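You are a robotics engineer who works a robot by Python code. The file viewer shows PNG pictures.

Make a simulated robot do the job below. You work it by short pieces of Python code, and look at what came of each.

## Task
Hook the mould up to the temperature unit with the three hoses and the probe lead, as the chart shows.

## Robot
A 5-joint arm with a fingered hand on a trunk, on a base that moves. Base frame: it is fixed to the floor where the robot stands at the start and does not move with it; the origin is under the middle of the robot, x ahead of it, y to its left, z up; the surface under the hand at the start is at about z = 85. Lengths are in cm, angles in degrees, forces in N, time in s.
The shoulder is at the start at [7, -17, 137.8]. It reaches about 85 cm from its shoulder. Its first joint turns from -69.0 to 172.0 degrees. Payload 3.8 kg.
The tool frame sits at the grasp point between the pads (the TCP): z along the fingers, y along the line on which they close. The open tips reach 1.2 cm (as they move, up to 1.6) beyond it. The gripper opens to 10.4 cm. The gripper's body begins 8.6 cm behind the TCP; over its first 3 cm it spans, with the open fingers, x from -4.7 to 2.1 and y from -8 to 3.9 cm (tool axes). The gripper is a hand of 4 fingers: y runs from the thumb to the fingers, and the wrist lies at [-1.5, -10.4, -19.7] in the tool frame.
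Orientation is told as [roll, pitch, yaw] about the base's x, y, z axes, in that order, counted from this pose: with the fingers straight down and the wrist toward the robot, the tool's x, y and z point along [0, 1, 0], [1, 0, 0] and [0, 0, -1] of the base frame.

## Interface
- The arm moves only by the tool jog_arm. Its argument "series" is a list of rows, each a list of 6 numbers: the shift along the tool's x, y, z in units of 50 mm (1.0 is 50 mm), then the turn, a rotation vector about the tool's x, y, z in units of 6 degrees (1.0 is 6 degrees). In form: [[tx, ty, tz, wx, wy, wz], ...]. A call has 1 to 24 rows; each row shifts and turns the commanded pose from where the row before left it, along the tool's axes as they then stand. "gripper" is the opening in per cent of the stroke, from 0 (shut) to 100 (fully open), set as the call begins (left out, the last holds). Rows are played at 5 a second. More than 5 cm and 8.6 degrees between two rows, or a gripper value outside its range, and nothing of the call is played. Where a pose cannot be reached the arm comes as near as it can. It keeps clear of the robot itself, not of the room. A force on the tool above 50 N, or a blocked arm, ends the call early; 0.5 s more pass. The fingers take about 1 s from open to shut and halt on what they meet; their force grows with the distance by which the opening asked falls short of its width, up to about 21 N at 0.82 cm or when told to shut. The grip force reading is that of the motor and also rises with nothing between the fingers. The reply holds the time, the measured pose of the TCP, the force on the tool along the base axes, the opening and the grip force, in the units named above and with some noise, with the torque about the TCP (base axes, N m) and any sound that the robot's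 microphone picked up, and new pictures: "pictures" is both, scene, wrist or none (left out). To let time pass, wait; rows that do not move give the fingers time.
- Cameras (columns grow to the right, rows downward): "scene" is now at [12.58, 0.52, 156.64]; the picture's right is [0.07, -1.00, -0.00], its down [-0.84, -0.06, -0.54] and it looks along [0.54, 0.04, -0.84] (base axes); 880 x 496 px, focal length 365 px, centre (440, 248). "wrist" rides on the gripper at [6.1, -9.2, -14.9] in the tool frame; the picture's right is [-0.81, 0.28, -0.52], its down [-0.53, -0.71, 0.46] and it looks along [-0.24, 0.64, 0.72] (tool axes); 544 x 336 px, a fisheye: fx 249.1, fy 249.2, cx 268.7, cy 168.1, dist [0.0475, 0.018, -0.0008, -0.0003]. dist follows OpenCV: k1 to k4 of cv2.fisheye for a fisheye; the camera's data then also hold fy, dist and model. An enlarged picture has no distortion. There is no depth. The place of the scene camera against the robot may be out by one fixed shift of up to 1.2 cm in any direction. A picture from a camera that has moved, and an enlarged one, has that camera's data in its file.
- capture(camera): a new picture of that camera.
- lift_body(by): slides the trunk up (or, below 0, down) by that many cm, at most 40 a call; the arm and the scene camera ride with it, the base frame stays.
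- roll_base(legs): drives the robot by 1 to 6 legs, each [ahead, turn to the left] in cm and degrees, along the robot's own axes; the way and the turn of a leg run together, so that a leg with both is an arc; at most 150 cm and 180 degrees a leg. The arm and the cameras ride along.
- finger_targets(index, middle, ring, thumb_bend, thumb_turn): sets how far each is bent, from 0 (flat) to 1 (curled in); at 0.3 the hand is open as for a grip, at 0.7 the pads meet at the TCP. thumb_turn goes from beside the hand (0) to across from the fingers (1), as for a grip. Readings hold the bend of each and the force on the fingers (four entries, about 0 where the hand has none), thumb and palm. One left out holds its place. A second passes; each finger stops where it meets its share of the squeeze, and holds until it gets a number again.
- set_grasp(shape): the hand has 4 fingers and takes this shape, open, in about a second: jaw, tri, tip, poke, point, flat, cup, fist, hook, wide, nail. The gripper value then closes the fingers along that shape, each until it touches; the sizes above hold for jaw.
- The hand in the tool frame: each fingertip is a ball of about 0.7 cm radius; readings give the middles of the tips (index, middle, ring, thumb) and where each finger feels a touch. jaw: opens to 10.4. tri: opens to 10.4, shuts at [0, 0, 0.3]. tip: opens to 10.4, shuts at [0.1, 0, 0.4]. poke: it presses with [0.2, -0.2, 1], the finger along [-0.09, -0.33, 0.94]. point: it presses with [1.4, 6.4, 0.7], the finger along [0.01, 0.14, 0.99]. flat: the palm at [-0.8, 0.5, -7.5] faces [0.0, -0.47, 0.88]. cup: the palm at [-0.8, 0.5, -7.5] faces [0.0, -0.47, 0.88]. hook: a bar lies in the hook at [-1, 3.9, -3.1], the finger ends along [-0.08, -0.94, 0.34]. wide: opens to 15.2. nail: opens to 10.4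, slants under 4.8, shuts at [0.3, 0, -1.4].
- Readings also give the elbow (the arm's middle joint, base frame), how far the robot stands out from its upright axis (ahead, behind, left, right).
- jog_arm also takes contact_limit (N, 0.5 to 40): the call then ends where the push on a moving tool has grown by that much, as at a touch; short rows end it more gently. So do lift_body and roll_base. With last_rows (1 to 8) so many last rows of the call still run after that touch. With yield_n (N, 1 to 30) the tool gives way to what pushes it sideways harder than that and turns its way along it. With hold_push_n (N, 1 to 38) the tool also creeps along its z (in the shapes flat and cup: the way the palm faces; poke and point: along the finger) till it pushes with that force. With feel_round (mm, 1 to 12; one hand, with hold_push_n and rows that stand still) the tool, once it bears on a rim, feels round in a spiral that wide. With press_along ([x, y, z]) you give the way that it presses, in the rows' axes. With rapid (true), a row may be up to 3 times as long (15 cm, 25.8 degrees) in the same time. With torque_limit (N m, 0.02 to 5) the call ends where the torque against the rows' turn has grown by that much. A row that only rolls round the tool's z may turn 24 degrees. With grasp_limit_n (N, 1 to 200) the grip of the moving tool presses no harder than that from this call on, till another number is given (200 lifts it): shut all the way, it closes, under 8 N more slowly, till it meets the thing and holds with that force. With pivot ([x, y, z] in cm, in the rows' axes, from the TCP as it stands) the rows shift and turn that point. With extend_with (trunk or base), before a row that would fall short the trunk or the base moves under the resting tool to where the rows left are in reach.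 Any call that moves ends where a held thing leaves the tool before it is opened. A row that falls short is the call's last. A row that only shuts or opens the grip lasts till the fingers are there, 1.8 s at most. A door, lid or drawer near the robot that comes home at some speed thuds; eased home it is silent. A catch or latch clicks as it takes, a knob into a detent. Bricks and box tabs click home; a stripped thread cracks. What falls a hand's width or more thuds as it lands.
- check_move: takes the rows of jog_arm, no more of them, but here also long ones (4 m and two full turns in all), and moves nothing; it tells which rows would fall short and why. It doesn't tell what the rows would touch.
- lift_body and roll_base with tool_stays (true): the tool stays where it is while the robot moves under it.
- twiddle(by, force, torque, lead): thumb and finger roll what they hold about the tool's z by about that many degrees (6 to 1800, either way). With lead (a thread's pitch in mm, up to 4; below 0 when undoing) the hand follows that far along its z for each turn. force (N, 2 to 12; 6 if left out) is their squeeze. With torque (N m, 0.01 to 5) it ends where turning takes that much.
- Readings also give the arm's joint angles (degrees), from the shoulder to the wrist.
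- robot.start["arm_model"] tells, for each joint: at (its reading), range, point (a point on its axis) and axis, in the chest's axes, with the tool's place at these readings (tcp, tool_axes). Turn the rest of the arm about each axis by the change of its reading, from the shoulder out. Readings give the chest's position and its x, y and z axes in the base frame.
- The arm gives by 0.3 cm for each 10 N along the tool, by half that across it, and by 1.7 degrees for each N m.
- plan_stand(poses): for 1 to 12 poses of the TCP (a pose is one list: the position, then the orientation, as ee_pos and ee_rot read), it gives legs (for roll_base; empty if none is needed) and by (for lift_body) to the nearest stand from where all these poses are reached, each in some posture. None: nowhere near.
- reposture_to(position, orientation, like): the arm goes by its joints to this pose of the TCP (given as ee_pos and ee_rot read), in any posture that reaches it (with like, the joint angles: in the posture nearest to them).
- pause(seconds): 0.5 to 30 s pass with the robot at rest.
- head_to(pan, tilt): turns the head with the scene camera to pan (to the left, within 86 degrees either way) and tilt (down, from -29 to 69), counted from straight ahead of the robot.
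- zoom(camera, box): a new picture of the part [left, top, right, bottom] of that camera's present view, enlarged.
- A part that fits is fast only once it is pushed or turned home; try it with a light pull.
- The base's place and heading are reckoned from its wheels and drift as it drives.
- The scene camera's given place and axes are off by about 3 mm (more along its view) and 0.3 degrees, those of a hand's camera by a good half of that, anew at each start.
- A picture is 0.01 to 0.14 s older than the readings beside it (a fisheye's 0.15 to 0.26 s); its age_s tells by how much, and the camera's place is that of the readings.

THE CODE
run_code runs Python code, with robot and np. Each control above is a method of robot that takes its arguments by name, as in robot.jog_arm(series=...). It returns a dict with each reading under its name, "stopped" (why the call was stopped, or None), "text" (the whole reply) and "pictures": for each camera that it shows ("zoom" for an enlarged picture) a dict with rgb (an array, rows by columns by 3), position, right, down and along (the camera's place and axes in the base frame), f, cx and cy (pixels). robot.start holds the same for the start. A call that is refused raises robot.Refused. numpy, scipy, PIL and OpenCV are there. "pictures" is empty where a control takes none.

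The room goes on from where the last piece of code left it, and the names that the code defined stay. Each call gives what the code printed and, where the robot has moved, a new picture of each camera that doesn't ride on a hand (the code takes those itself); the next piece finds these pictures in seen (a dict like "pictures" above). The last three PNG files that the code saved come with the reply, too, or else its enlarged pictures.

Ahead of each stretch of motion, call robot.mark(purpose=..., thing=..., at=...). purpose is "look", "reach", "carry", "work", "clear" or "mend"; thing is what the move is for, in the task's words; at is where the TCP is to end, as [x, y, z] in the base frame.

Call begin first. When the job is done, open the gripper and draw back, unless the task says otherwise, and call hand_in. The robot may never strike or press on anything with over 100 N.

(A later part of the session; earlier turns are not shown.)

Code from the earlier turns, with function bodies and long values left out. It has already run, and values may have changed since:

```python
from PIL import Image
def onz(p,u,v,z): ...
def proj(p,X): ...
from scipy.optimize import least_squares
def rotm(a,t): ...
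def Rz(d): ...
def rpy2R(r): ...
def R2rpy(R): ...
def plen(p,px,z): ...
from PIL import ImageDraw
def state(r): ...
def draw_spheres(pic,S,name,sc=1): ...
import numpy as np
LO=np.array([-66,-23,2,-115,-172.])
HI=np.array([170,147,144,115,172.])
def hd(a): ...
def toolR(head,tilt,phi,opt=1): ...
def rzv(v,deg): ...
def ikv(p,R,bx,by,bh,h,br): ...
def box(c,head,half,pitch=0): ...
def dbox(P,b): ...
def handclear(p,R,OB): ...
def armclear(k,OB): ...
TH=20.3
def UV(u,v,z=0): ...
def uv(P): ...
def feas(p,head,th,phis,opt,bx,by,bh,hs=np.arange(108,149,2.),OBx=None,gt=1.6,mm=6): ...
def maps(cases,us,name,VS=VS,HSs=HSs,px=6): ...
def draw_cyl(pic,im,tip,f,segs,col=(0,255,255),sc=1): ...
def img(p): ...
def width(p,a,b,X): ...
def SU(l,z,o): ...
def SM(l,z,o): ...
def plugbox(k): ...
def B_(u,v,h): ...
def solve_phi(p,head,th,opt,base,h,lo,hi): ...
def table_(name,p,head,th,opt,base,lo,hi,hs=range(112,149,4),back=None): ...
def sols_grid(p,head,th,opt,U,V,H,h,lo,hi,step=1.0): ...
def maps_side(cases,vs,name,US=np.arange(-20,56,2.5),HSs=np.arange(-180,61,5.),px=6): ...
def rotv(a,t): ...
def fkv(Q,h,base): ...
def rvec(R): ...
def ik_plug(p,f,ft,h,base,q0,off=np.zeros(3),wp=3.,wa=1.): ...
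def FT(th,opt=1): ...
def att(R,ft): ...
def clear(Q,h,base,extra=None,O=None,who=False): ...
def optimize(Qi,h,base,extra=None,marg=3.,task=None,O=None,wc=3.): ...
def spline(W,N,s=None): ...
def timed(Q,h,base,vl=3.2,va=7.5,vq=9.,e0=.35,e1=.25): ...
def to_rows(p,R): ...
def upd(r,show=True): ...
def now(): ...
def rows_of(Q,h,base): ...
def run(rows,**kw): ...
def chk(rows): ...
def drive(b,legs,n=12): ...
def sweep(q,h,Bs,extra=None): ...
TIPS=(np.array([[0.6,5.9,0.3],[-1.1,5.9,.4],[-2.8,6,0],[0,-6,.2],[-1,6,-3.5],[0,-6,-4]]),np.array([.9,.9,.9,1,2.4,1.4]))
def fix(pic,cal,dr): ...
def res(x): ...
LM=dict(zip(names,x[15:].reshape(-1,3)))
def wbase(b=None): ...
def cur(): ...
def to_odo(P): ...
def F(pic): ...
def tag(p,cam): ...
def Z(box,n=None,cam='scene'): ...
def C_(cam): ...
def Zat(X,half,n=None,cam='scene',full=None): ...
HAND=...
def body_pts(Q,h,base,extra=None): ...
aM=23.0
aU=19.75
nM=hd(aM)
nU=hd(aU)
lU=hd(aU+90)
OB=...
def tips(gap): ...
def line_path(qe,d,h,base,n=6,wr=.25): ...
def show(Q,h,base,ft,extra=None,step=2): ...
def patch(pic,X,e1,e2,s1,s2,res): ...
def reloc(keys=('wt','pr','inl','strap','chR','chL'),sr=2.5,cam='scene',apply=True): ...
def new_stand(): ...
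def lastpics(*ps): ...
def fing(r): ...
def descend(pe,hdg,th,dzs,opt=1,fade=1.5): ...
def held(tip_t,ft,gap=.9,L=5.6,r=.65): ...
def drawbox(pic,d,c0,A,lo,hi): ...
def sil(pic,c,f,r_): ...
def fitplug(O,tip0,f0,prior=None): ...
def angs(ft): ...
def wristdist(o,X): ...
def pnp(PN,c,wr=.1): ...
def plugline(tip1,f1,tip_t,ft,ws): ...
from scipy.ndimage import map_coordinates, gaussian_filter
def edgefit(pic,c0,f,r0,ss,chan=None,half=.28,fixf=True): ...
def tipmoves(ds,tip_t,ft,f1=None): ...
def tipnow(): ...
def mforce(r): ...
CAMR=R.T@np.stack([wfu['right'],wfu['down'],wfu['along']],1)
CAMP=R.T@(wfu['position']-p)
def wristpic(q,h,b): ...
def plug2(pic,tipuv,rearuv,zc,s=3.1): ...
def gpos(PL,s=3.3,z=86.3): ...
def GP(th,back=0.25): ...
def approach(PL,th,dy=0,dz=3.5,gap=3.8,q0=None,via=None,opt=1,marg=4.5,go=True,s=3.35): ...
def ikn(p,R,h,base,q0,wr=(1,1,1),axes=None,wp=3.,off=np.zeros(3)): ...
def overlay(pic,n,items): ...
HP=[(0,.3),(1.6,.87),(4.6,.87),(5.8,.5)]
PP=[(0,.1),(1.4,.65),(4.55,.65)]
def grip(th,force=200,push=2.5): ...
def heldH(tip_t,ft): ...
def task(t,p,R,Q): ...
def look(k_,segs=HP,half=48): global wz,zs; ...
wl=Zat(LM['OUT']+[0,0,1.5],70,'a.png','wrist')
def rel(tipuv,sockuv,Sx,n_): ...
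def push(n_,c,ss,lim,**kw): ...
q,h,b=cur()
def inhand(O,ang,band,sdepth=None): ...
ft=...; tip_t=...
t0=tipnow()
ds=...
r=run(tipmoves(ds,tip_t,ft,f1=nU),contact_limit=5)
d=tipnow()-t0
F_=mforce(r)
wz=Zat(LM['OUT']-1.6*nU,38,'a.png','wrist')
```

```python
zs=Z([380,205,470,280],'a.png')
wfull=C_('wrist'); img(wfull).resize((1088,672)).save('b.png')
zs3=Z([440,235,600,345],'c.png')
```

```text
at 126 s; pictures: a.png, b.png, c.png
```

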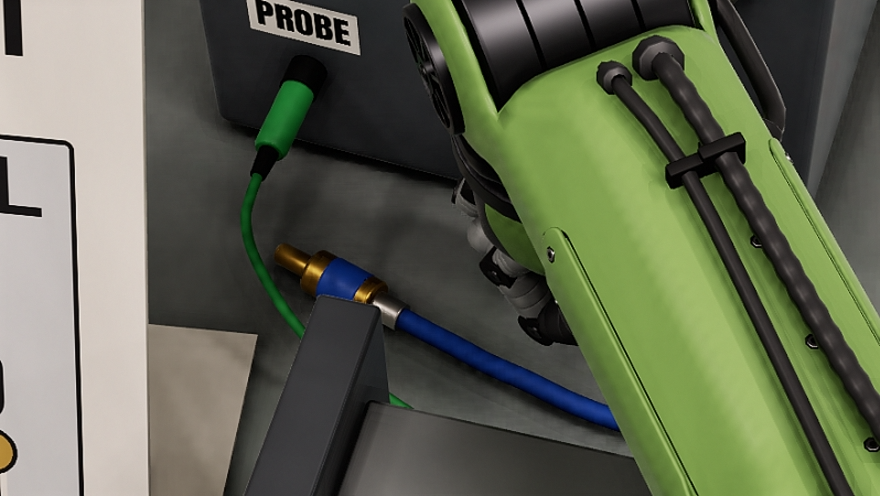

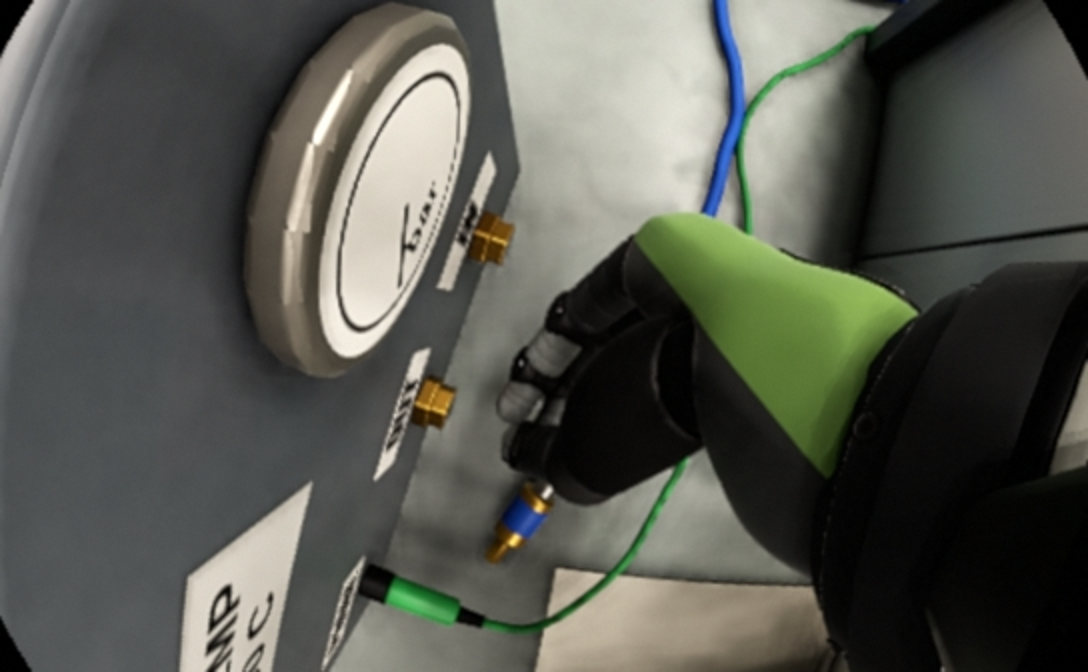

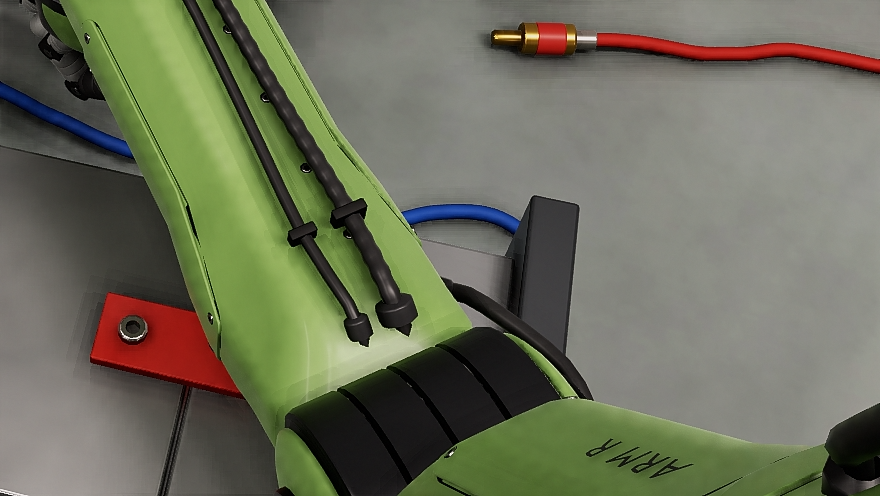

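```python
np.set_printoptions(precision=2)
BLa=plug2(zs,(278,253),(401,317),85.95); print(BLa,uv(BLa[0]))
wz=Zat(BLa[0]-2.5*hd(BLa[1]),40,None,'wrist'); overlay(wz,'a.png',[(BLa[0],hd(BLa[1]),HP,'cyan')])
q,h,b=cur()
GN=np.array([.3,-.15,-1.35])
def nails(gap): 
    y=gap/2+.75; return (np.array([[.25,y,-1.4],[.25,-y,-1.5],[0.2,-y-1.7,-1.9],[.3,y+1.7,-1.9]]),np.array([.7,.7,.95,.95]))
OBw={k_:v for k_,v in OB.items() if k_!='table'}
g=BLa[0]-3.6*hd(BLa[1]); phis=np.arange(0,41,5.); print(phis)
for dy in (-12,0,12):
  for th in (8,14,20):
    R_=toolR(BLa[1]+dy,th,phis,1); print(dy,th,handclear(g+np.array([0,0,1])*1.3*np.sin(np.radians(phis))[:,None]-R_@GN,R_,OBw).round(1))
for th in (14,20):
  for hh in (135,143,148.5):
    for db in (-20,-10,0,10,20,30):
      for s_ in solve_phi(g+[0,0,-1.0],BLa[1],th,1,b+[0,0,db],hh,-5,45): print(th,hh,db,round(s_['phi']),s_['q'].round(),round(s_['marg']),{k_:v[0] for k_,v in clear(s_['q'],hh,b+[0,0,db],O=OBw,who=True).items() if v[0]<2.5})
```

```text
(array([50.48, 18.54, 85.95]), np.float64(96.02064940840138), np.float64(5.660778502557365)) [53.78 -0.12]
[ 0.  5. 10. 15. 20. 25. 30. 35. 40.]
-12 8 [-4.1 -3.2 -2.2 -0.9  0.4  0.5  0.3  0.1 -0.5]
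-12 14 [-2.5 -2.3 -1.7 -0.5  1.   0.8  0.5  0.3 -0. ]
-12 20 [-3.3 -4.1 -3.3 -1.8 -0.3  1.1  0.8  0.6  0.4]
0 8 [-2.4 -1.9 -0.6  0.5  0.5  0.2 -0.1 -0.3 -1.2]
0 14 [-4.3 -3.4 -1.6  0.1  0.6  0.3  0.1 -0.2 -1.4]
0 20 [-5.5 -4.2 -2.5 -0.8  0.8  0.5  0.2  0.  -0.7]
12 8 [-4.  -2.1 -0.3  0.7  0.3  0.  -0.3 -0.5 -2.2]
12 14 [-4.3 -2.6 -0.8  0.7  0.4  0.1 -0.2 -0.9 -2.4]
12 20 [-3.1 -2.2 -0.8  0.7  0.4  0.1 -0.2 -0.7 -2.4]
14 135 -10 32 [ 43.  -4.  41. -72.  57.] 19 {'unit': -0.6, 'gauge': 0.7}
14 135 0 25 [ 31.   5.  63. -77.  62.] 28 {'mould': 0.1, 'strap': -0.2, 'plateL': 1.6, 'plateR': 2.0, 'unit': -0.1}
14 135 10 17 [ 21.  14.  76. -78.  70.] 37 {'mould': -2.2, 'strap': -2.1, 'plateL': 0.0, 'plateR': -0.9, 'unit': 0.6}
14 135 20 9 [ 10.  24.  86. -77.  82.] 38 {'mould': -2.4, 'strap': -2.2, 'plateL': -1.7, 'plateR': -3.3, 'unit': 0.8, 'chart': 1.1}
14 135 30 2 [ -3.  35.  92. -76.  97.] 39 {'mould': -0.8, 'strap': -0.9, 'plateL': -4.0, 'plateR': -2.2, 'unit': 1.0, 'chart': 0.2}
14 143 0 26 [ 36.   4.  37. -57.  62.] 15 {'unit': -0.1}
14 143 10 19 [ 23.  12.  56. -61.  70.] 34 {'plateL': 1.3, 'unit': 0.4}
14 143 20 13 [ 13.  21.  67. -62.  81.] 44 {'mould': 1.8, 'plateL': -0.6, 'unit': 0.7, 'chart': 1.7}
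14 143 30 7 [  1.  30.  74. -62.  94.] 52 {'mould': 0.7, 'plateL': -2.5, 'unit': 0.9, 'chart': 0.8}
14 148.5 10 20 [ 31.  11.  31. -44.  69.] 9 {'plateL': 2.2, 'unit': 0.3}
14 148.5 20 15 [ 18.  19.  48. -49.  79.] 26 {'plateL': 0.2, 'unit': 0.7, 'chart': 2.1}
14 148.5 30 10 [  7.  27.  57. -50.  92.] 35 {'mould': 1.5, 'plateL': -1.5, 'unit': 0.8, 'chart': 1.2}
20 135 -20 34 [ 51. -12.  22. -59.  56.] 0 {'unit': -0.5, 'gauge': 0.8}
20 135 -10 29 [ 36.  -4.  52. -70.  59.] 19 {'mould': 1.6, 'strap': 1.2, 'unit': -0.2}
20 135 0 22 [ 26.   5.  69. -73.  65.] 28 {'mould': -1.5, 'strap': -1.4, 'plateL': 1.5, 'plateR': -0.2, 'unit': 0.3}
20 135 10 15 [ 17.  14.  80. -72.  74.] 37 {'mould': -3.1, 'strap': -2.5, 'plateL': -0.7, 'plateR': -3.0, 'unit': 0.7}
20 135 20 8 [  6.  25.  88. -71.  87.] 44 {'mould': -2.6, 'strap': -2.5, 'plateL': -3.0, 'plateR': -4.6, 'unit': 0.9, 'chart': 2.0}
20 135 30 3 [ -6.  37.  93. -70. 103.] 45 {'mould': -2.1, 'strap': -1.0, 'plateL': -4.8, 'plateR': -1.8, 'unit': 1.1, 'chart': 1.0}
20 143 0 22 [ 30.   4.  47. -54.  65.] 25 {'plateL': 2.0, 'unit': 0.3}
20 143 10 17 [ 19.  13.  61. -56.  74.] 36 {'mould': 1.6, 'strap': 2.4, 'plateL': -0.0, 'unit': 0.7}
20 143 20 12 [  9.  22.  70. -56.  86.] 45 {'mould': 0.8, 'strap': 1.7, 'plateL': -1.8, 'unit': 0.8}
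20 143 30 7 [ -2.  31.  75. -56. 100.] 53 {'mould': -0.5, 'strap': 2.0, 'plateL': -3.4, 'unit': 0.9, 'chart': 1.8}
20 148.5 10 18 [ 25.  11.  39. -41.  73.] 17 {'plateL': 0.5, 'unit': 0.6}
20 148.5 20 14 [ 14.  19.  52. -44.  84.] 30 {'mould': 1.6, 'plateL': -1.1, 'unit': 0.7}
20 148.5 30 10 [  3.  27.  59. -44.  97.] 37 {'mould': 0.4, 'plateL': -2.4, 'unit': 0.8, 'chart': 2.3}
at 126 s; pictures: a.png
```

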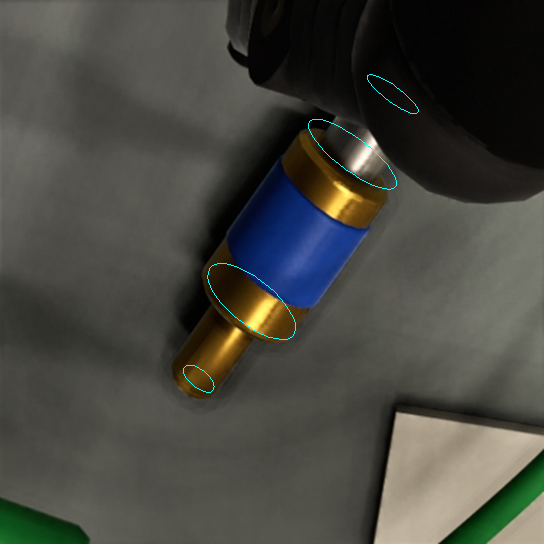

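```python
HAND+= [(np.array([0.5,2.4,-7.8]),1.5),(np.array([-3.0,2.4,-7.8]),1.5)]; HC=np.array([c for c,r in HAND]); HR=np.array([r for c,r in HAND])
for k_ in ('OUT','IN'): OB['s'+k_]=box(LM[k_]+.6*nU,aU,[.6,.9,.9])
q,h,b=cur(); p,R,_=fkv(q,h,b)
Bs=drive(b,[[0,-68]]); qbl=np.array([30,0,55,-105,-135.]); W_=np.array([1,1,1,1,.3])
def f(x): return np.r_[0.05*(x-q)*W_,0.05*(x-qbl)*W_,3*np.maximum(5-sweep(x,h,Bs,TIPS),0)]
s=least_squares(f,np.array([45,3,80,-90,20.]),bounds=(LO+6,HI-6)); qr=s.x; print(qr,fkv(qr,h,b)[0],fkv(qr,h,Bs[-1])[0],sweep(qr,h,Bs,TIPS).min())
Qo=optimize(spline([q,ik_plug(UV(52,-10,102),hd(35.),FT(18),h,b,q),qr],16,[0,.45,1]),h,b,tips(1),marg=3)
Qc=timed(Qo,h,b,vl=2.8,va=8.3,vq=10,e0=.3,e1=.4); print(len(Qc),clear(Qc,h,b,tips(1),who=True))
robot.mark(purpose='mend',thing='blue hose',at=to_odo([44,-43,86]))
assert clear(Qc,h,b,tips(1)).min()>1.0
r=run(rows_of(Qc,h,b),gripper=20)
upd(robot.head_to(pan=10,tilt=58))
upd(robot.roll_base(legs=[[0,-60]]))
new_stand(); reloc(); q,h,b=cur(); print(b,uv(b),b[2]-TH)
zz=Z([340,200,620,400],'a.png')
```

```text
[ 46.29   4.21  75.94 -87.81   5.31] [ 55.3   20.86 114.55] [ 71.99 -57.47 114.55] 4.997583776269698
20 {'table': (3.9, (0, 12)), 'mould': (5.7, (0, 25)), 'strap': (5.5, (0, 23)), 'plateL': (4.4, (0, 2)), 'plateR': (4.1, (0, 25)), 'unit': (2.3, (0, 5)), 'gauge': (2.9, (7, 7)), 'chart': (3.0, (10, 10)), 'sOUT': (1.5, (0, 16)), 'sIN': (2.2, (0, 11))}
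t 129.9 stop None pos [55.45, 21.79, 114.38] rot [0.2, 2.4, 55.5] F [-0.7, -0.3, -0.3] gap 2.07 gf 0.0 q [ 46.1   4.2  76.2 -87.9   5.5] base [  6.71 -30.49  63.02] h 143.3
    ["joints allow a turn about the tool's z of: [0.0, 0.0]"]
t 131.3 stop None pos [55.48, 21.78, 114.37] rot [0.2, 2.4, 55.5] F [0.8, -0.2, 0.4] gap 2.07 gf 0.0 q [ 46.    4.2  76.3 -87.9   5.5] base [  6.71 -30.47  63.02] h 143.3
t 134.6 stop None pos [75.62, -49.58, 114.35] rot [0.3, 2.4, -7.0] F [0.5, -0.5, -0.6] gap 2.07 gf 0.2 q [ 46.1   4.2  76.2 -87.8   5.5] base [  6.71 -30.46   0.49] h 143.3
   wt 0.82 1.54 -0.22;   pr 0.91 1.54 -0.34;   inl 0.97 1.38 0.1;   strap 0.77 0.86 0.26;   chR 0.94 1.22 -0.14;
 drift [-0.79 -0.01  0.32] res 0.04 5
[  5.92 -30.47   0.81] [ -5.02 -30.64] -19.491284483568887
at 135 s; pictures: scene, a.png
```

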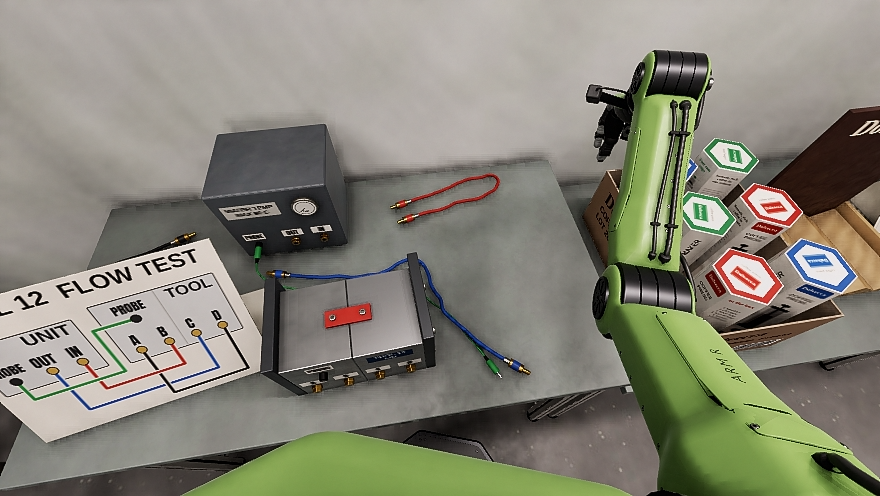

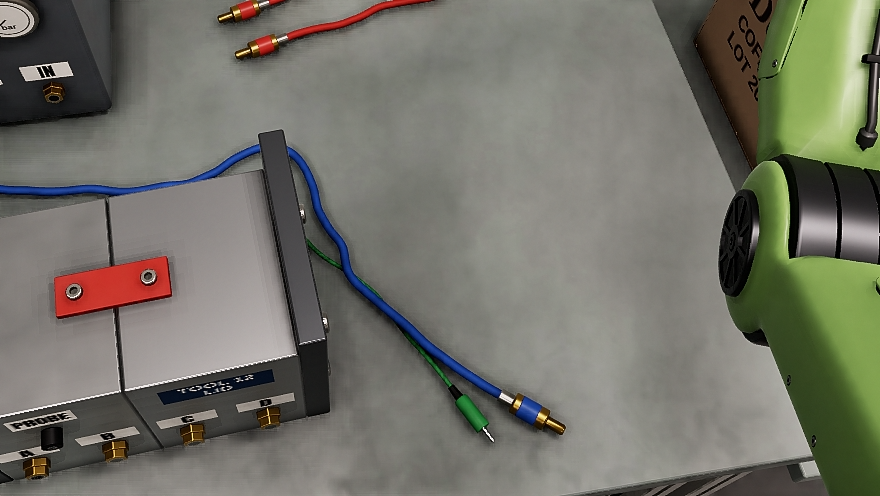

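```python
zb3=Z([470,330,560,395],'a.png')
U,V,H,hh=np.meshgrid(np.array([-8.,-14,-20]),np.arange(-30,16,5.),np.arange(-20,56,10.),np.array([143.3]),indexing='ij')
res={k_:sols_grid(LM[k_]-1.8*nM+[0,0,.4],aM,10,1,U,V,H,hh,-10,60) for k_ in ('A','B','C','D','MP')}
for i in range(3):
    print('u',U[i,0,0],' headings',H[0,0,:,0])
    for j in range(U.shape[1]):
        print('  v %4d '%V[0,j,0,0],' | '.join(' '.join(('%3d'%res[k_][0][i,j,m,0] if res[k_][1][i,j,m,0]>7 else '  .') for k_ in ('A','B','C','D')) for m in range(U.shape[2])))
```

```text
u [-8.]  headings [-20. -10.   0.  10.  20.  30.  40.  50.]
  v  -30    .   .   .   . |   .   .   .   . |   .   .   .   . |   .   .   .  46 |   .   .  49  42 |   .  52  46  39 |  55  49  42  34 |  52  45  38  30
  v  -25    .   .   .   . |   .   .   .  50 |   .   .   .  45 |   .   .  48  41 |   .  50  44  36 |  53  47  40  33 |  50  43  36  28 |  46  39  32  24
  v  -20    .   .   .  50 |   .   .   .  44 |   .   .  46  39 |   .  49  42  35 |  52  45  38  30 |  48  41  34  26 |  45  37  30  22 |  41  33  25  18
  v  -15    .   .   .  44 |   .   .  45  38 |   .  47  40  33 |  50  43  36  29 |  46  39  32  24 |  43  35  28  20 |  39  31  24  16 |  35  27  19  12
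  v  -10    .   .  45  38 |   .  46  39  32 |  49  41  34  27 |  44  37  30  23 |  40  33  26  18 |  37  29  22  15 |  33  25  18  11 |  29  21  14   .
  v   -5    .  46  39  32 |  48  40  33  26 |  43  35  28  21 |  38  31  24  17 |  34  27  20  13 |  31  23  16   9 |  27  19  12   5 |  23  15   .   .
  v    0   47  40  33  27 |  42  34  27  21 |  37  29  22  16 |  32  25  18  11 |  28  21  14   7 |  25  17  10   4 |  21  14   7   . |  17   .   .   .
  v    5   41  34  28  21 |  36  28  22  15 |  31  23  17  10 |  26  19  12   6 |  22  15   8   2 |  19  12   5  -1 |  15   8   .   . |   .   .   .   .
  v   10   35  28  22  16 |  30  23  16  10 |  25  18  11   6 |  20  13   7   1 |  16  10   3  -2 |  13   6   0   . |  10   .   .   . |   .   .   .   .
  v   15   30  23  17  12 |  24  17  11   6 |  19  12   6   1 |  15   8   2  -3 |  11   4  -1  -6 |   8   1   .   . |   .   .   .   . |   .   .   .   .
u [-14.]  headings [-20. -10.   0.  10.  20.  30.  40.  50.]
  v  -30    .   .   .   . |   .   .   .   . |   .   .   .  50 |   .   .  52  45 |   .  53  47  40 |  55  49  42  34 |  50  43  36  28 |  44  36  29  20
  v  -25    .   .   .   . |   .   .   .  50 |   .   .  51  45 |   .  53  46  39 |   .  48  41  34 |  50  43  36  28 |  45  37  30  22 |  38  30  22  14
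  v  -20    .   .   .   . |   .   .   .  45 |   .   .  46  39 |   .  47  40  33 |  49  42  35  28 |  44  37  30  22 |  39  31  23  15 |  32  24  16   7
  v  -15    .   .   .  46 |   .   .  46  39 |   .  47  40  33 |  49  42  35  27 |  44  36  29  22 |  38  31  23  16 |  33  25  17   9 |  25  17   9   1
  v  -10    .   .  46  40 |   .  47  40  34 |  48  41  34  27 |  43  36  29  22 |  38  30  23  16 |  32  25  17  10 |  26  18  11   3 |  19  11   3  -5
  v   -5    .  47  41  35 |  48  41  35  28 |  42  35  28  22 |  37  30  23  16 |  32  24  17  10 |  26  19  11   4 |  20  12   5  -3 |  12   4  -3 -10
  v    0   49  42  36  29 |  42  36  29  23 |  37  30  23  16 |  31  24  17  10 |  26  18  11   5 |  20  12   5  -1 |  14   6  -1  -8 |   6  -2  -9   .
  v    5   43  37  30  24 |  37  30  24  18 |  31  24  17  11 |  25  18  11   5 |  20  12   6   0 |  14   7   0  -6 |   8   0  -6   . |   0  -7   .   .
  v   10   38  31  25  20 |  31  24  18  13 |  25  18  12   7 |  19  13   6   1 |  14   7   1  -5 |   8   1  -5 -10 |   2  -5   .   . |  -6   .   .   .
  v   15   32  26  20  15 |  26  19  13   8 |  19  13   7   2 |  14   7   2  -3 |   8   2  -4  -9 |   2  -4 -10   . |  -4 -10   .   . |   .   .   .   .
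u [-20.]  headings [-20. -10.   0.  10.  20.  30.  40.  50.]
  v  -30    .   .   .   . |   .   .   .   . |   .   .   .  49 |   .   .  50  44 |   .  50  44  37 |  51  45  38  31 |  44  38  30  23 |  36  29  21  13
  v  -25    .   .   .   . |   .   .   .  50 |   .   .  50  44 |   .  51  45  38 |  52  45  39  32 |  46  39  32  25 |  39  32  24  17 |  30  23  15   .
  v  -20    .   .   .   . |   .   .  51  45 |   .  51  45  39 |  52  46  39  33 |  46  40  33  26 |  40  33  26  19 |  33  26  18  10 |  24  16   .   1
  v  -15    .   .   .  46 |   .   .  46  40 |   .  46  40  33 |  47  40  34  27 |  41  34  27  20 |  35  27  20  13 |  27  19  12   4 |  18  10   .  -5
  v  -10    .   .  47  42 |   .  47  41  35 |  47  41  34  28 |  42  35  28  21 |  35  28  21  14 |  29  21  14   7 |  21  13   6  -1 |  11   4  -4   .
  v   -5    .  48  42  37 |  48  42  36  30 |  42  36  29  23 |  36  29  22  16 |  30  22  16   9 |  23  15   8   1 |  15   7   0  -7 |   5   . -10   .
  v    0   49  43  37  32 |  43  37  31  25 |  37  30  24  18 |  30  23  17  11 |  24  17  10   4 |  17   9   2  -4 |   9   1  -6   . |  -1  -8   .   .
  v    5   44  38  33  27 |  38  31  26  20 |  31  25  19  13 |  25  18  12   6 |  18  11   5  -1 |  11   4  -3  -9 |   2  -5   .   . |  -7   .   .   .
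  v   10   39  34  28  23 |  33  26  21  16 |  26  19  14   8 |  19  13   7   2 |  12   6   0  -5 |   5  -2  -8   . |  -3 -10   .   . |   .   .   .   .
  v   15   34  29  24  19 |  27  22  16  12 |  21  15   9   4 |  14   8   2  -2 |   7   1  -5  -9 |  -1  -7   .   . |  -9   .   .   . |   .   .   .   .
at 135 s; pictures: a.png
```

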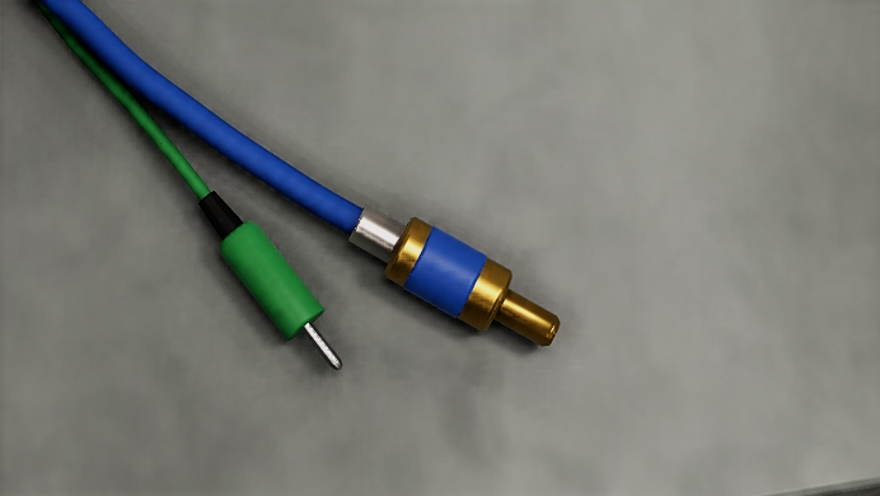

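```python
q,h,b=cur()
BL1=plug2(zb3,(552,335),(357,224),85.9); GR2=plug2(zb3,(340,368),(205,196),85.7); print(BL1,GR2)
for th in (6,10):
  for dy in (-3,0,3):
    for hh in (143.3,146,148):
      for s_ in solve_phi(gpos(BL1),BL1[1]+dy,th,1,b,hh,-8,12): print(th,dy,hh,round(s_['phi'],1),s_['q'].round(),round(s_['marg']))
def chk_to(qs):
    q,h,b=cur(); Q=spline([q]+qs,20); r=robot.check_move(series=[[float(x) for x in w] for w in rows_of(Q,h,b)]); print(r['text'].split('\n')[0][:400])
for hb,du in ((35,0),(42,0),(48,0),(42,-3)):
    bb=np.r_[b[:2]+du*hd(TH)[:2],TH+hb]
    for d in (-1.0,1.6):
        x=ik_plug(LM['C']+d*nM,nM,FT(10),h,bb,np.array([-35,-10,120,-70,140.]),off=GP(10)); pp,RR,kk=fkv(x,h,bb); print(hb,du,d,x.round(),att(RR,FT(10)),Rz(-bb[2])@(kk['W']-np.r_[bb[:2],h]),{k_:v[0] for k_,v in clear(x,h,bb,who=True).items() if v[0]<2.5})
        if d<0: chk_to([np.array([5,5,110,-80,90.]),x])
```

```text
(array([ 39.17, -43.84,  85.9 ]), np.float64(-109.69254174126193), np.float64(5.713507682357774)) (array([ 37.28, -38.42,  85.7 ]), np.float64(-133.04337033169617), np.float64(5.598474456844214))
6 -3 146 8.1 [   8.   -8.   75. -112. -151.] 3
6 -3 148 8.7 [   9.   -8.   70. -107. -151.] 8
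6 0 146 5.3 [  10.   -8.   72. -113. -154.] 2
6 0 148 5.9 [  11.   -8.   67. -109. -154.] 6
6 3 146 1.8 [  13.   -8.   67. -115. -156.] 0
6 3 148 2.6 [  13.   -8.   62. -110. -156.] 5
10 -3 146 2.9 [  13.   -8.   66. -114. -149.] 1
10 -3 148 3.6 [  14.   -8.   61. -109. -149.] 6
10 0 148 0.2 [  17.   -8.   56. -110. -151.] 5
10 3 148 -3.7 [  20.   -8.   49. -111. -154.] 4
35 0 -1.0 [-41.  -8. 126. -73. 123.] [23.  -0.  48.3] [ 15.24 -14.14 -32.96] {'table': 2.1}
would fall short: row 16, 17, 18, 19 (row 16: the arm would meet the robot's body; short by 0.8 cm and 1.0 degrees; no clear posture reaches the last pose from here; it does with the base -20.0 cm ahead and 0.0 to the left; with extend_with the robot looks for a place from which the rows are in reach)
35 0 1.6 [-36.  -5. 125. -77. 125.] [23.   0.  46.8] [ 17.74 -15.05 -32.76] {'table': 2.2, 'mould': 1.9}
42 0 -1.0 [-43.  -4. 127. -71. 133.] [23.  -0.  47.1] [ 13.69 -15.54 -32.8 ] {'table': 2.2}
would fall short: row 17, 18 (row 17: the arm would meet the robot's body; short by 3.1 cm and 5.0 degrees; no clear posture reaches the last pose from here; it does with the base -20.0 cm ahead and 0.0 to the left; with extend_with the robot looks for a place from which the rows are in reach)
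42 0 1.6 [-39.  -1. 126. -77. 135.] [23.   0.  44.9] [ 16.21 -16.56 -32.54] {'table': 2.4, 'mould': 1.9}
48 0 -1.0 [-46.  -1. 128. -70. 141.] [23.  -0.  46.2] [ 12.23 -16.65 -32.69] {'table': 2.3}
would fall short: row 19 (row 19: the arm would meet the robot's body; short by 2.2 cm and 3.0 degrees; no clear posture reaches the last pose from here; it does with the base -20.0 cm ahead and 0.0 to the left; it does with the tool turned by [-1.0, 14.0, 6.0] degrees about the base axes; with extend_with the robot looks for a place from which the rows are in reach)
48 0 1.6 [-41.   2. 127. -76. 144.] [23.   0.  43.3] [ 14.81 -17.75 -32.37] {'mould': 1.9}
42 -3 -1.0 [-38.  -0. 126. -77. 136.] [23.   0.  44.4] [ 16.55 -16.77 -32.48] {'table': 2.4}
every row is in reach
42 -3 1.6 [-33.   2. 125. -82. 137.] [23.   0.  41.9] [ 19.16 -17.7  -32.23] {'mould': 1.9}
at 135 s; pictures: scene
```

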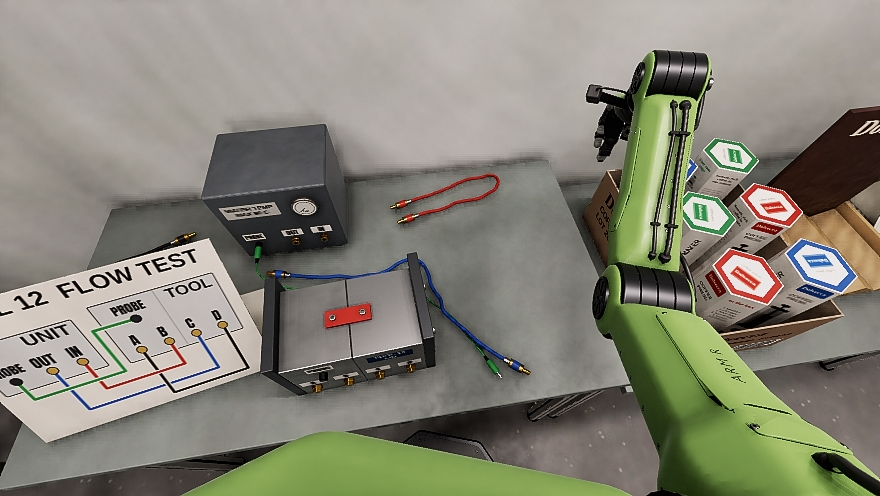

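```python
robot.mark(purpose='reach',thing='blue hose',at=to_odo(gpos(BL1)))
upd(robot.lift_body(by=4.7))
Qp,qg=approach(BL1,9,0,dz=3.0,gap=2.5,q0=[17,-8,56,-110,-151]); q,h,b=cur()
r=run(rows_of(Qp,h,b)+[[0]*6]*2,gripper=24); fing(r)
q,h,b=cur(); p,R,_=fkv(q,h,b); print(p,att(R,FT(9)))
wg=Zat(BL1[0]-2*hd(BL1[1]),55,None,'wrist'); overlay(wg,'a.png',[(BL1[0],hd(BL1[1]),HP,'cyan'),(GR2[0],hd(GR2[1]),PP,'red')])
```

```text
t 135.8 stop None pos [75.62, -49.71, 119.04] rot [0.3, 2.4, -7.0] F [0.1, 0.0, -0.5] gap 2.07 gf 0.1 q [ 46.2   4.2  76.1 -88.    5.5] base [  6.68 -30.5    0.53] h 147.75
grasp [  15.1    -7.96   59.58 -110.53 -151.77] [-109.7    0.     1.5] {'table': (2.3, (12,))}
0 [ 46.   4.  76. -88.   6.] [ 74.9 -49.3 119. ] [83.7 -8.8  2.6] 19.0
4 [ 40.   2.  78. -92. -19.] [ 70. -48. 113.] [109.2 -18.2  13. ] 17.5
8 [ 32.  -2.  79. -96. -49.] [ 63.7 -46.4 106.2] [143.5 -18.6  26.8] 19.1
12 [  24.   -5.   80. -101.  -79.] [ 57.2 -44.7 100. ] [176.1 -10.3  32.6] 12.8
16 [  17.   -7.   80. -105. -109.] [ 50.4 -43.1  94.6] [-153.3   -2.    27.7] 7.5
20 [  10.   -8.   80. -111. -139.] [ 43.4 -41.4  90.4] [-123.9   -1.1   15.4] 3.6
23 [   7.   -9.   79. -113. -151.] [ 40.4 -40.7  89.1] [-112.4   -4.     9.5] 2.5
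{'table': (2.5, (23, 17))}
24
t 138.8 stop None pos [56.21, -44.43, 98.68] rot [-0.5, 31.9, 88.6] F [0.1, 0.0, -0.1] gap 2.41 gf 0.1 q [  22.3   -5.4   80.3 -101.9  -86.4] base [  6.56 -30.44   0.53] h 147.8
    ["joints allow a turn about the tool's z of: [0.0, -20.0]"]
t 141.3 stop None pos [40.97, -40.71, 89.16] rot [4.9, 9.6, 156.4] F [0.1, 0.1, 0.6] gap 2.41 gf 0.1 q [   6.8   -8.7   79.5 -112.9 -151. ] base [  6.6  -30.45   0.53] h 147.79
    ['mean force: [-0.19, 0.06, 0.52]', "joints allow a turn about the tool's z of: [0.0, 0.0]"]
   tips [[0.91, 1.88, 0.39], [-0.73, 1.89, 0.39], [-2.53, -0.76, -5.45], [-0.04, -1.92, 0.3]] ff [0.0, 0.0, 0.1, 0.1, 0.0, 0.0] bend [0.6, 0.61, 0.95, 0.61, 1.0]
[ 40.24 -40.55  89.13] [-112.4   -4.1    9.6]
at 141 s; pictures: scene, a.png
```

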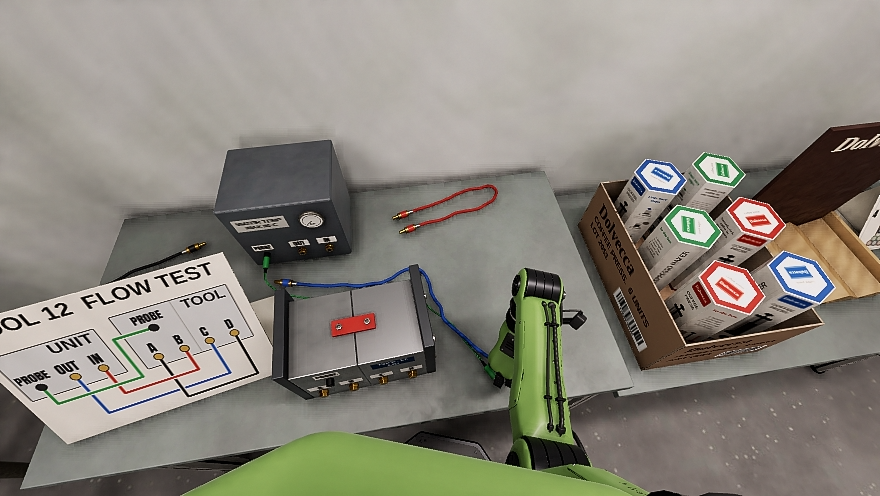

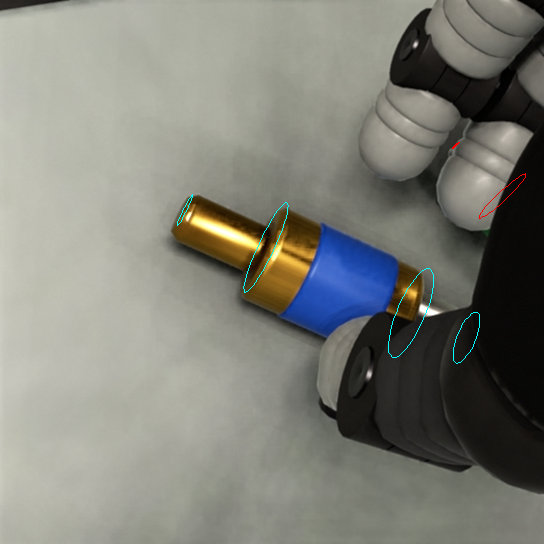

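```python
PG=gpos(BL1,3.35,85.95)+0.13*hd(BL1[1]+90)
r=run(descend(PG,BL1[1],9,[2.8,2.35,1.9,1.45,1.1,.85,.68,.56,.46,.37,.28,.19,.1,0],fade=1.4),contact_limit=2.0); fing(r)
q,h,b=cur(); p,R,_=fkv(q,h,b); print(p,att(R,FT(9)),[(p+R@np.array(t_)).round(2) for t_ in r['fingertips']])
r=grip(9,12)
q,h,b=cur(); p,R,_=fkv(q,h,b); wg=Zat(p+R@[.8,0,.3],42,None,'wrist'); img(wg).resize((1088,1088),Image.BICUBIC).save('a.png'); wTab=wg
```

```text
t 144.2 stop stopped in row 12: the force on the tool changed by as much as was asked; the commanded pose now lies on the row's line, as far along as the tool got pos [41.36, -40.84, 86.5] rot [9.0, 2.1, 159.8] F [0.2, -0.6, 1.1] gap 2.42 gf 0.0 q [  15.3   -7.8   59.6 -110.2 -151.7] base [  6.58 -30.44   0.53] h 147.8
    ['touch: [-, [-1.32, 1.62, 1.19], -, -]', "joints allow a turn about the tool's z of: [0.0, 0.0]", "stopped in row 12: the force on the tool changed by as much as was asked; the commanded pose now lies on the row's line, as far along as the tool got"]
   tips [[0.91, 1.88, 0.39], [-0.88, 1.97, 0.39], [-2.53, -0.76, -5.45], [-0.04, -1.92, 0.3]] ff [0.0, 1.5, 0.0, 0.0, 0.1, 0.0] bend [0.6, 0.61, 0.95, 0.61, 1.0]
[ 40.53 -40.8   86.42] [-109.8   -0.     2.1] [array([ 38.45, -41.07,  86.11]), array([ 38.97, -39.38,  85.83]), array([ 42.21, -37.84,  91.44]), array([ 42.34, -41.46,  86.19])]
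t 146.3 stop None pos [41.35, -40.87, 86.49] rot [9.0, 2.1, 159.9] F [0.1, 0.6, 3.8] gap 1.23 gf 11.9 q [  15.3   -7.8   59.6 -110.2 -151.7] base [  6.56 -30.44   0.53] h 147.8
    ['mean force: [-0.25, -0.04, 2.38]', 'touch: [[0.88, 0.87, 0.51], [-0.83, 0.94, 0.62], -, [0.01, -0.93, 0.42]]', "joints allow a turn about the tool's z of: [0.0, 0.0]"]
   tips [[0.88, 1.44, 0.43], [-0.92, 1.31, 0.5], [-2.48, -0.58, -6.55], [-0.01, -1.45, 0.29]] ff [5.1, 8.5, 0.0, 0.1, 11.6, 0.1] bend [0.65, 0.65, 1.0, 0.65, 1.0]
[ 40.51 -40.8   86.42] [array([ 38.85, -41.2 ,  86.08]), array([ 39.58, -39.58,  85.74]), array([ 42.02, -37.65,  92.52]), array([ 41.87, -41.33,  86.19])]
at 146 s; pictures: scene, a.png
```

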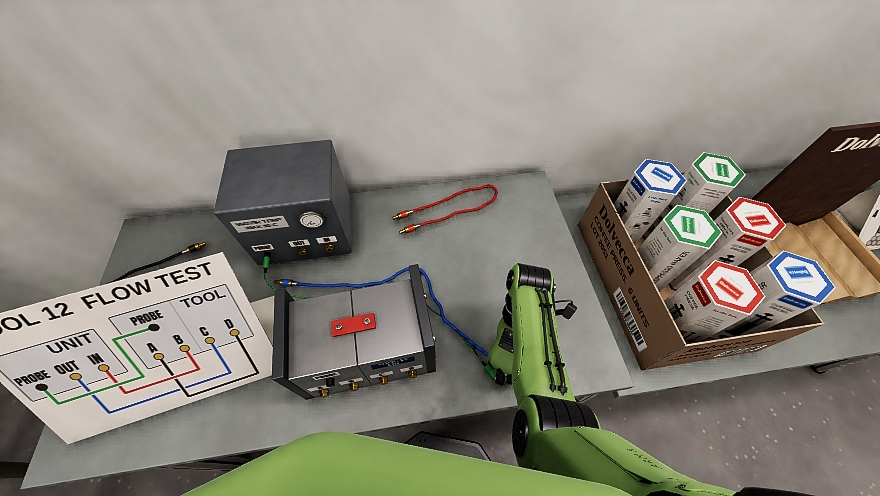

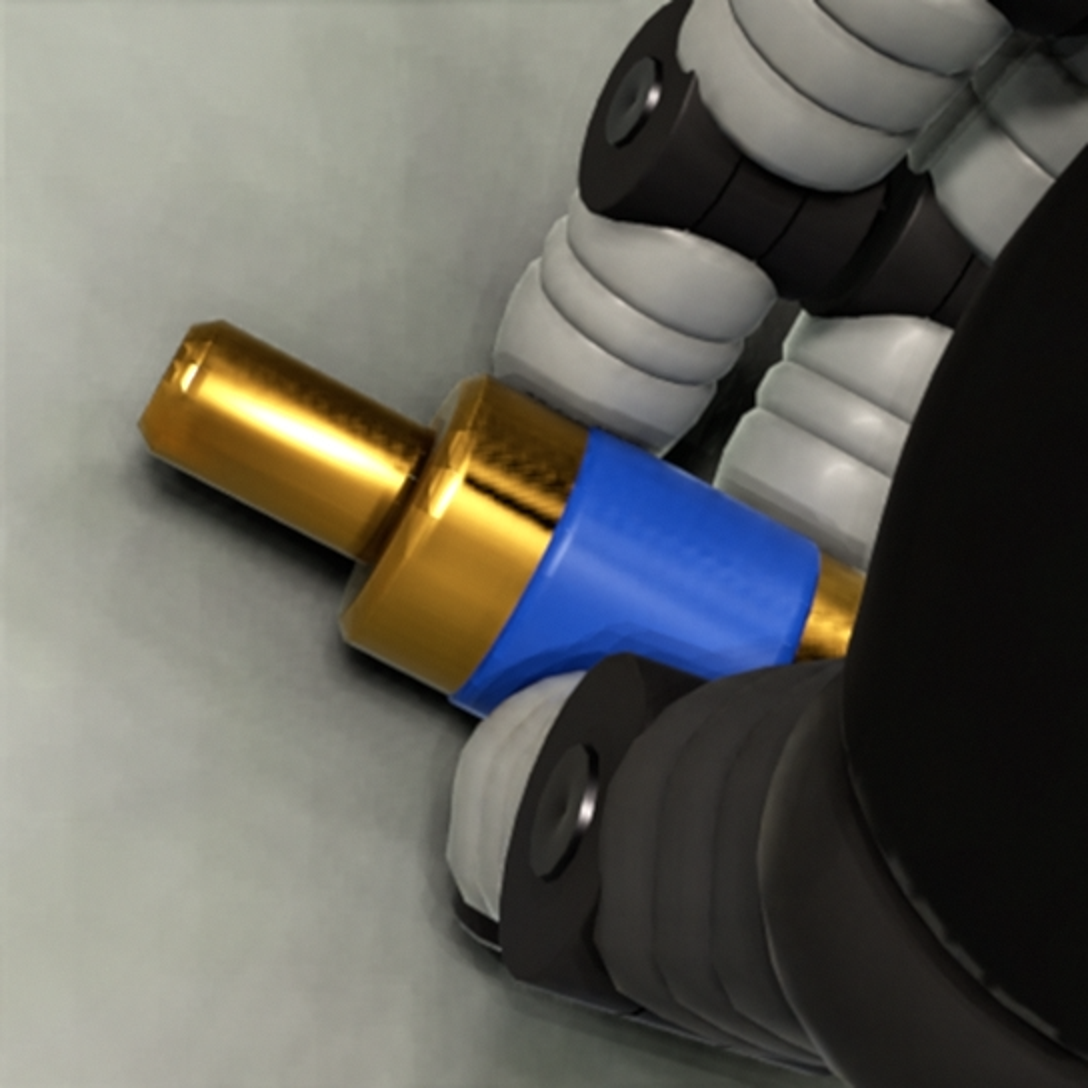

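```python
DIM=dict(rp=.43,rb=.87,sb=2.4,sb2=3.95,s0=0.)
def curves(t,f,cam,D):
    v=t-2*f-cam; n=np.cross(f,v); n/=np.linalg.norm(n); m=np.cross(n,f); m*=-np.sign(m@v); Dd=np.linalg.norm(np.cross(v,f)); out=[]
    def silp(s,r_,sg): return t-s*f+r_*(sg*n*np.sqrt(1-(r_/Dd)**2)+m*r_/Dd)
    for sg in (1,-1):
        for s in np.linspace(.3,1.25,12): out.append((silp(s,D['rp'],sg),sg*n,'sil'))
        for s in np.linspace(1.85,2.3,8): out.append((silp(s,D['rb'],sg),sg*n,'sil'))
    for a in np.radians(np.linspace(-62,62,26)):
        out.append((t-D['sb']*f+(D['rb']+.02)*(np.cos(a)*m+np.sin(a)*n),f,'band'))
        out.append((t-D['sb2']*f+(D['rb']+.02)*(np.cos(a)*m+np.sin(a)*n),-f,'band'))
    for a in np.linspace(-.15,.15,5): out.append((t-D['s0']*f+a*n,f,'tip'))
    return out
def findedges(pic,t,f,D,w,col):
    P=F(pic); I=gaussian_filter(np.asarray(pic['rgb']).astype(float),(.8,.8,0)); E=[]; a=np.linspace(-w,w,81)
    for i,(X,nn,kind) in enumerate(curves(t,f,P['position'],D)):
        px=proj(P,X+a[:,None]*nn); pr=np.stack([map_coordinates(I[...,j],[px[:,1]-.5,px[:,0]-.5],order=1,mode='nearest') for j in range(3)],1); su=pr.sum(1)+12
        if kind=='band': ch=dict(blue=(pr[:,0]-pr[:,2])/su,red=(pr[:,1]-.45*pr[:,0])/su*2,black=(pr[:,0]-pr[:,2])/su*1.6)[col]; g=np.gradient(ch,a); ok=np.abs(ch[-8:].mean()-ch[:8].mean())>.22
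        else: ch=(pr[:,0]-pr[:,2]); cn=ch/su; g=-np.gradient(cn,a); ok=cn[:15].mean()>.15 and cn[-8:].mean()<.1
        if not ok: continue
        j=g.argmax()
        if j<3 or j>77: continue
        if kind!='band':
            gg=np.linalg.norm(np.gradient(pr,a,axis=0),axis=1); win=np.abs(a-a[j])<.05; j2=np.where(win,gg,0).argmax()
            if gg[j2]>250: g=gg; j=j2
        wt=np.where(np.abs(a-a[j])<.035,np.maximum(g-.5*g[j],0),0); aa=(a*wt).sum()/wt.sum(); E.append((i,proj(P,X+aa*nn)[0],kind))
    return E
def fitedges(pic,t,f,D,col,prior=None,freeD=(),ws=(.3,.15,.09),draw=None):
    P=F(pic); D=dict(D); k=np.linalg.norm(t-P['position'])/P['f']
    for w in ws:
        E=findedges(pic,t,f,D,w,col); e1=np.cross(f,[.1,.2,1]); e1/=np.linalg.norm(e1); e2=np.cross(f,e1); idx=[e[0] for e in E]; U_=np.array([e[1] for e in E])
        def un(x):
            ff=f+x[3]*e1+x[4]*e2; DD=dict(D); DD.update({n_:D[n_]+x[5+i] for i,n_ in enumerate(freeD)}); return t+x[:3],ff/np.linalg.norm(ff),DD
        def res(x):
            tt,ff,DD=un(x); C=curves(tt,ff,P['position'],DD); X=np.array([C[i][0] for i in idx]); N=np.array([C[i][1] for i in idx]); a=proj(P,X); d=proj(P,X+.05*N)-a; d/=np.linalg.norm(d,axis=1)[:,None]
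            r=((U_-a)*d).sum(1)*k/.008
            return r if prior is None else np.r_[r,prior(tt,ff)]
        s=least_squares(res,np.zeros(5+len(freeD)),loss='cauchy'); t,f,D=un(s.x)
    cov=np.linalg.pinv(s.jac.T@s.jac); v=(t-P['position'])/np.linalg.norm(t-P['position'])
    print('  edges',{k_:sum(e[2]==k_ for e in E) for k_ in ('sil','band','tip')},'med res %.3f cm'%(np.median(np.abs(s.fun[:len(E)]))*.008),'sd depth %.3f'%np.sqrt(v@cov[:3,:3]@v))
    if draw:
        im=img(pic).resize((1088,1088),Image.BICUBIC); d=ImageDraw.Draw(im)
        for X,_,_ in curves(t,f,P['position'],D): u,v=proj(P,X)[0]*2; d.ellipse([u-1,v-1,u+1,v+1],fill='cyan')
        for e in E: u,v=e[1]*2; d.ellipse([u-1,v-1,u+1,v+1],fill='red')
        im.save(draw)
    return t,f,D
np.set_printoptions(precision=3)
def camtool(pic):
    """tool pose taken from the hand camera's own reading"""
    P=F(pic); Rw=np.stack([P['right'],P['down'],P['along']],1); R=Rw@CAMR.T; return P['position']-R@CAMP,R
CAMP=np.array([6.12,-9.17,-15.05])
pc,Rc=camtool(wTab); print(pc,p)
t0=onz(F(wTab),168/2,380/2,85.87); f0=hd(BL1[1])
t,f,D=fitedges(wTab,t0,f0,DIM,'blue',prior=lambda t,f:[(t[2]-2.5*f[2]-85.87)/.002,f[2]/.0005],freeD=('rp','rb','sb','sb2'),draw='a.png'); print(D); DIM=D
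tip_t=Rc.T@(t-pc); ft=Rc.T@f; print(tip_t,angs(ft))
t2,f2,_=fitedges(wTab,t+[0,0,.1],f,DIM,'blue'); print(Rc.T@(t2-pc),angs(Rc.T@f2))
```

```text
[ 40.56  -40.811  86.263] [ 40.512 -40.799  86.423]
  edges {'sil': 40, 'band': 38, 'tip': 5} med res 0.004 cm sd depth 0.003
{'rp': np.float64(0.4414966905528545), 'rb': np.float64(0.899099748699989), 'sb': np.float64(2.368881176903952), 'sb2': np.float64(3.9520646861617026), 's0': 0.0}
[3.206 0.038 0.904] [8.9 1.1]
  edges {'sil': 40, 'band': 38, 'tip': 5} med res 0.004 cm sd depth 0.023
[3.209 0.035 0.896] [8.6 1. ]
at 146 s; pictures: a.png
```

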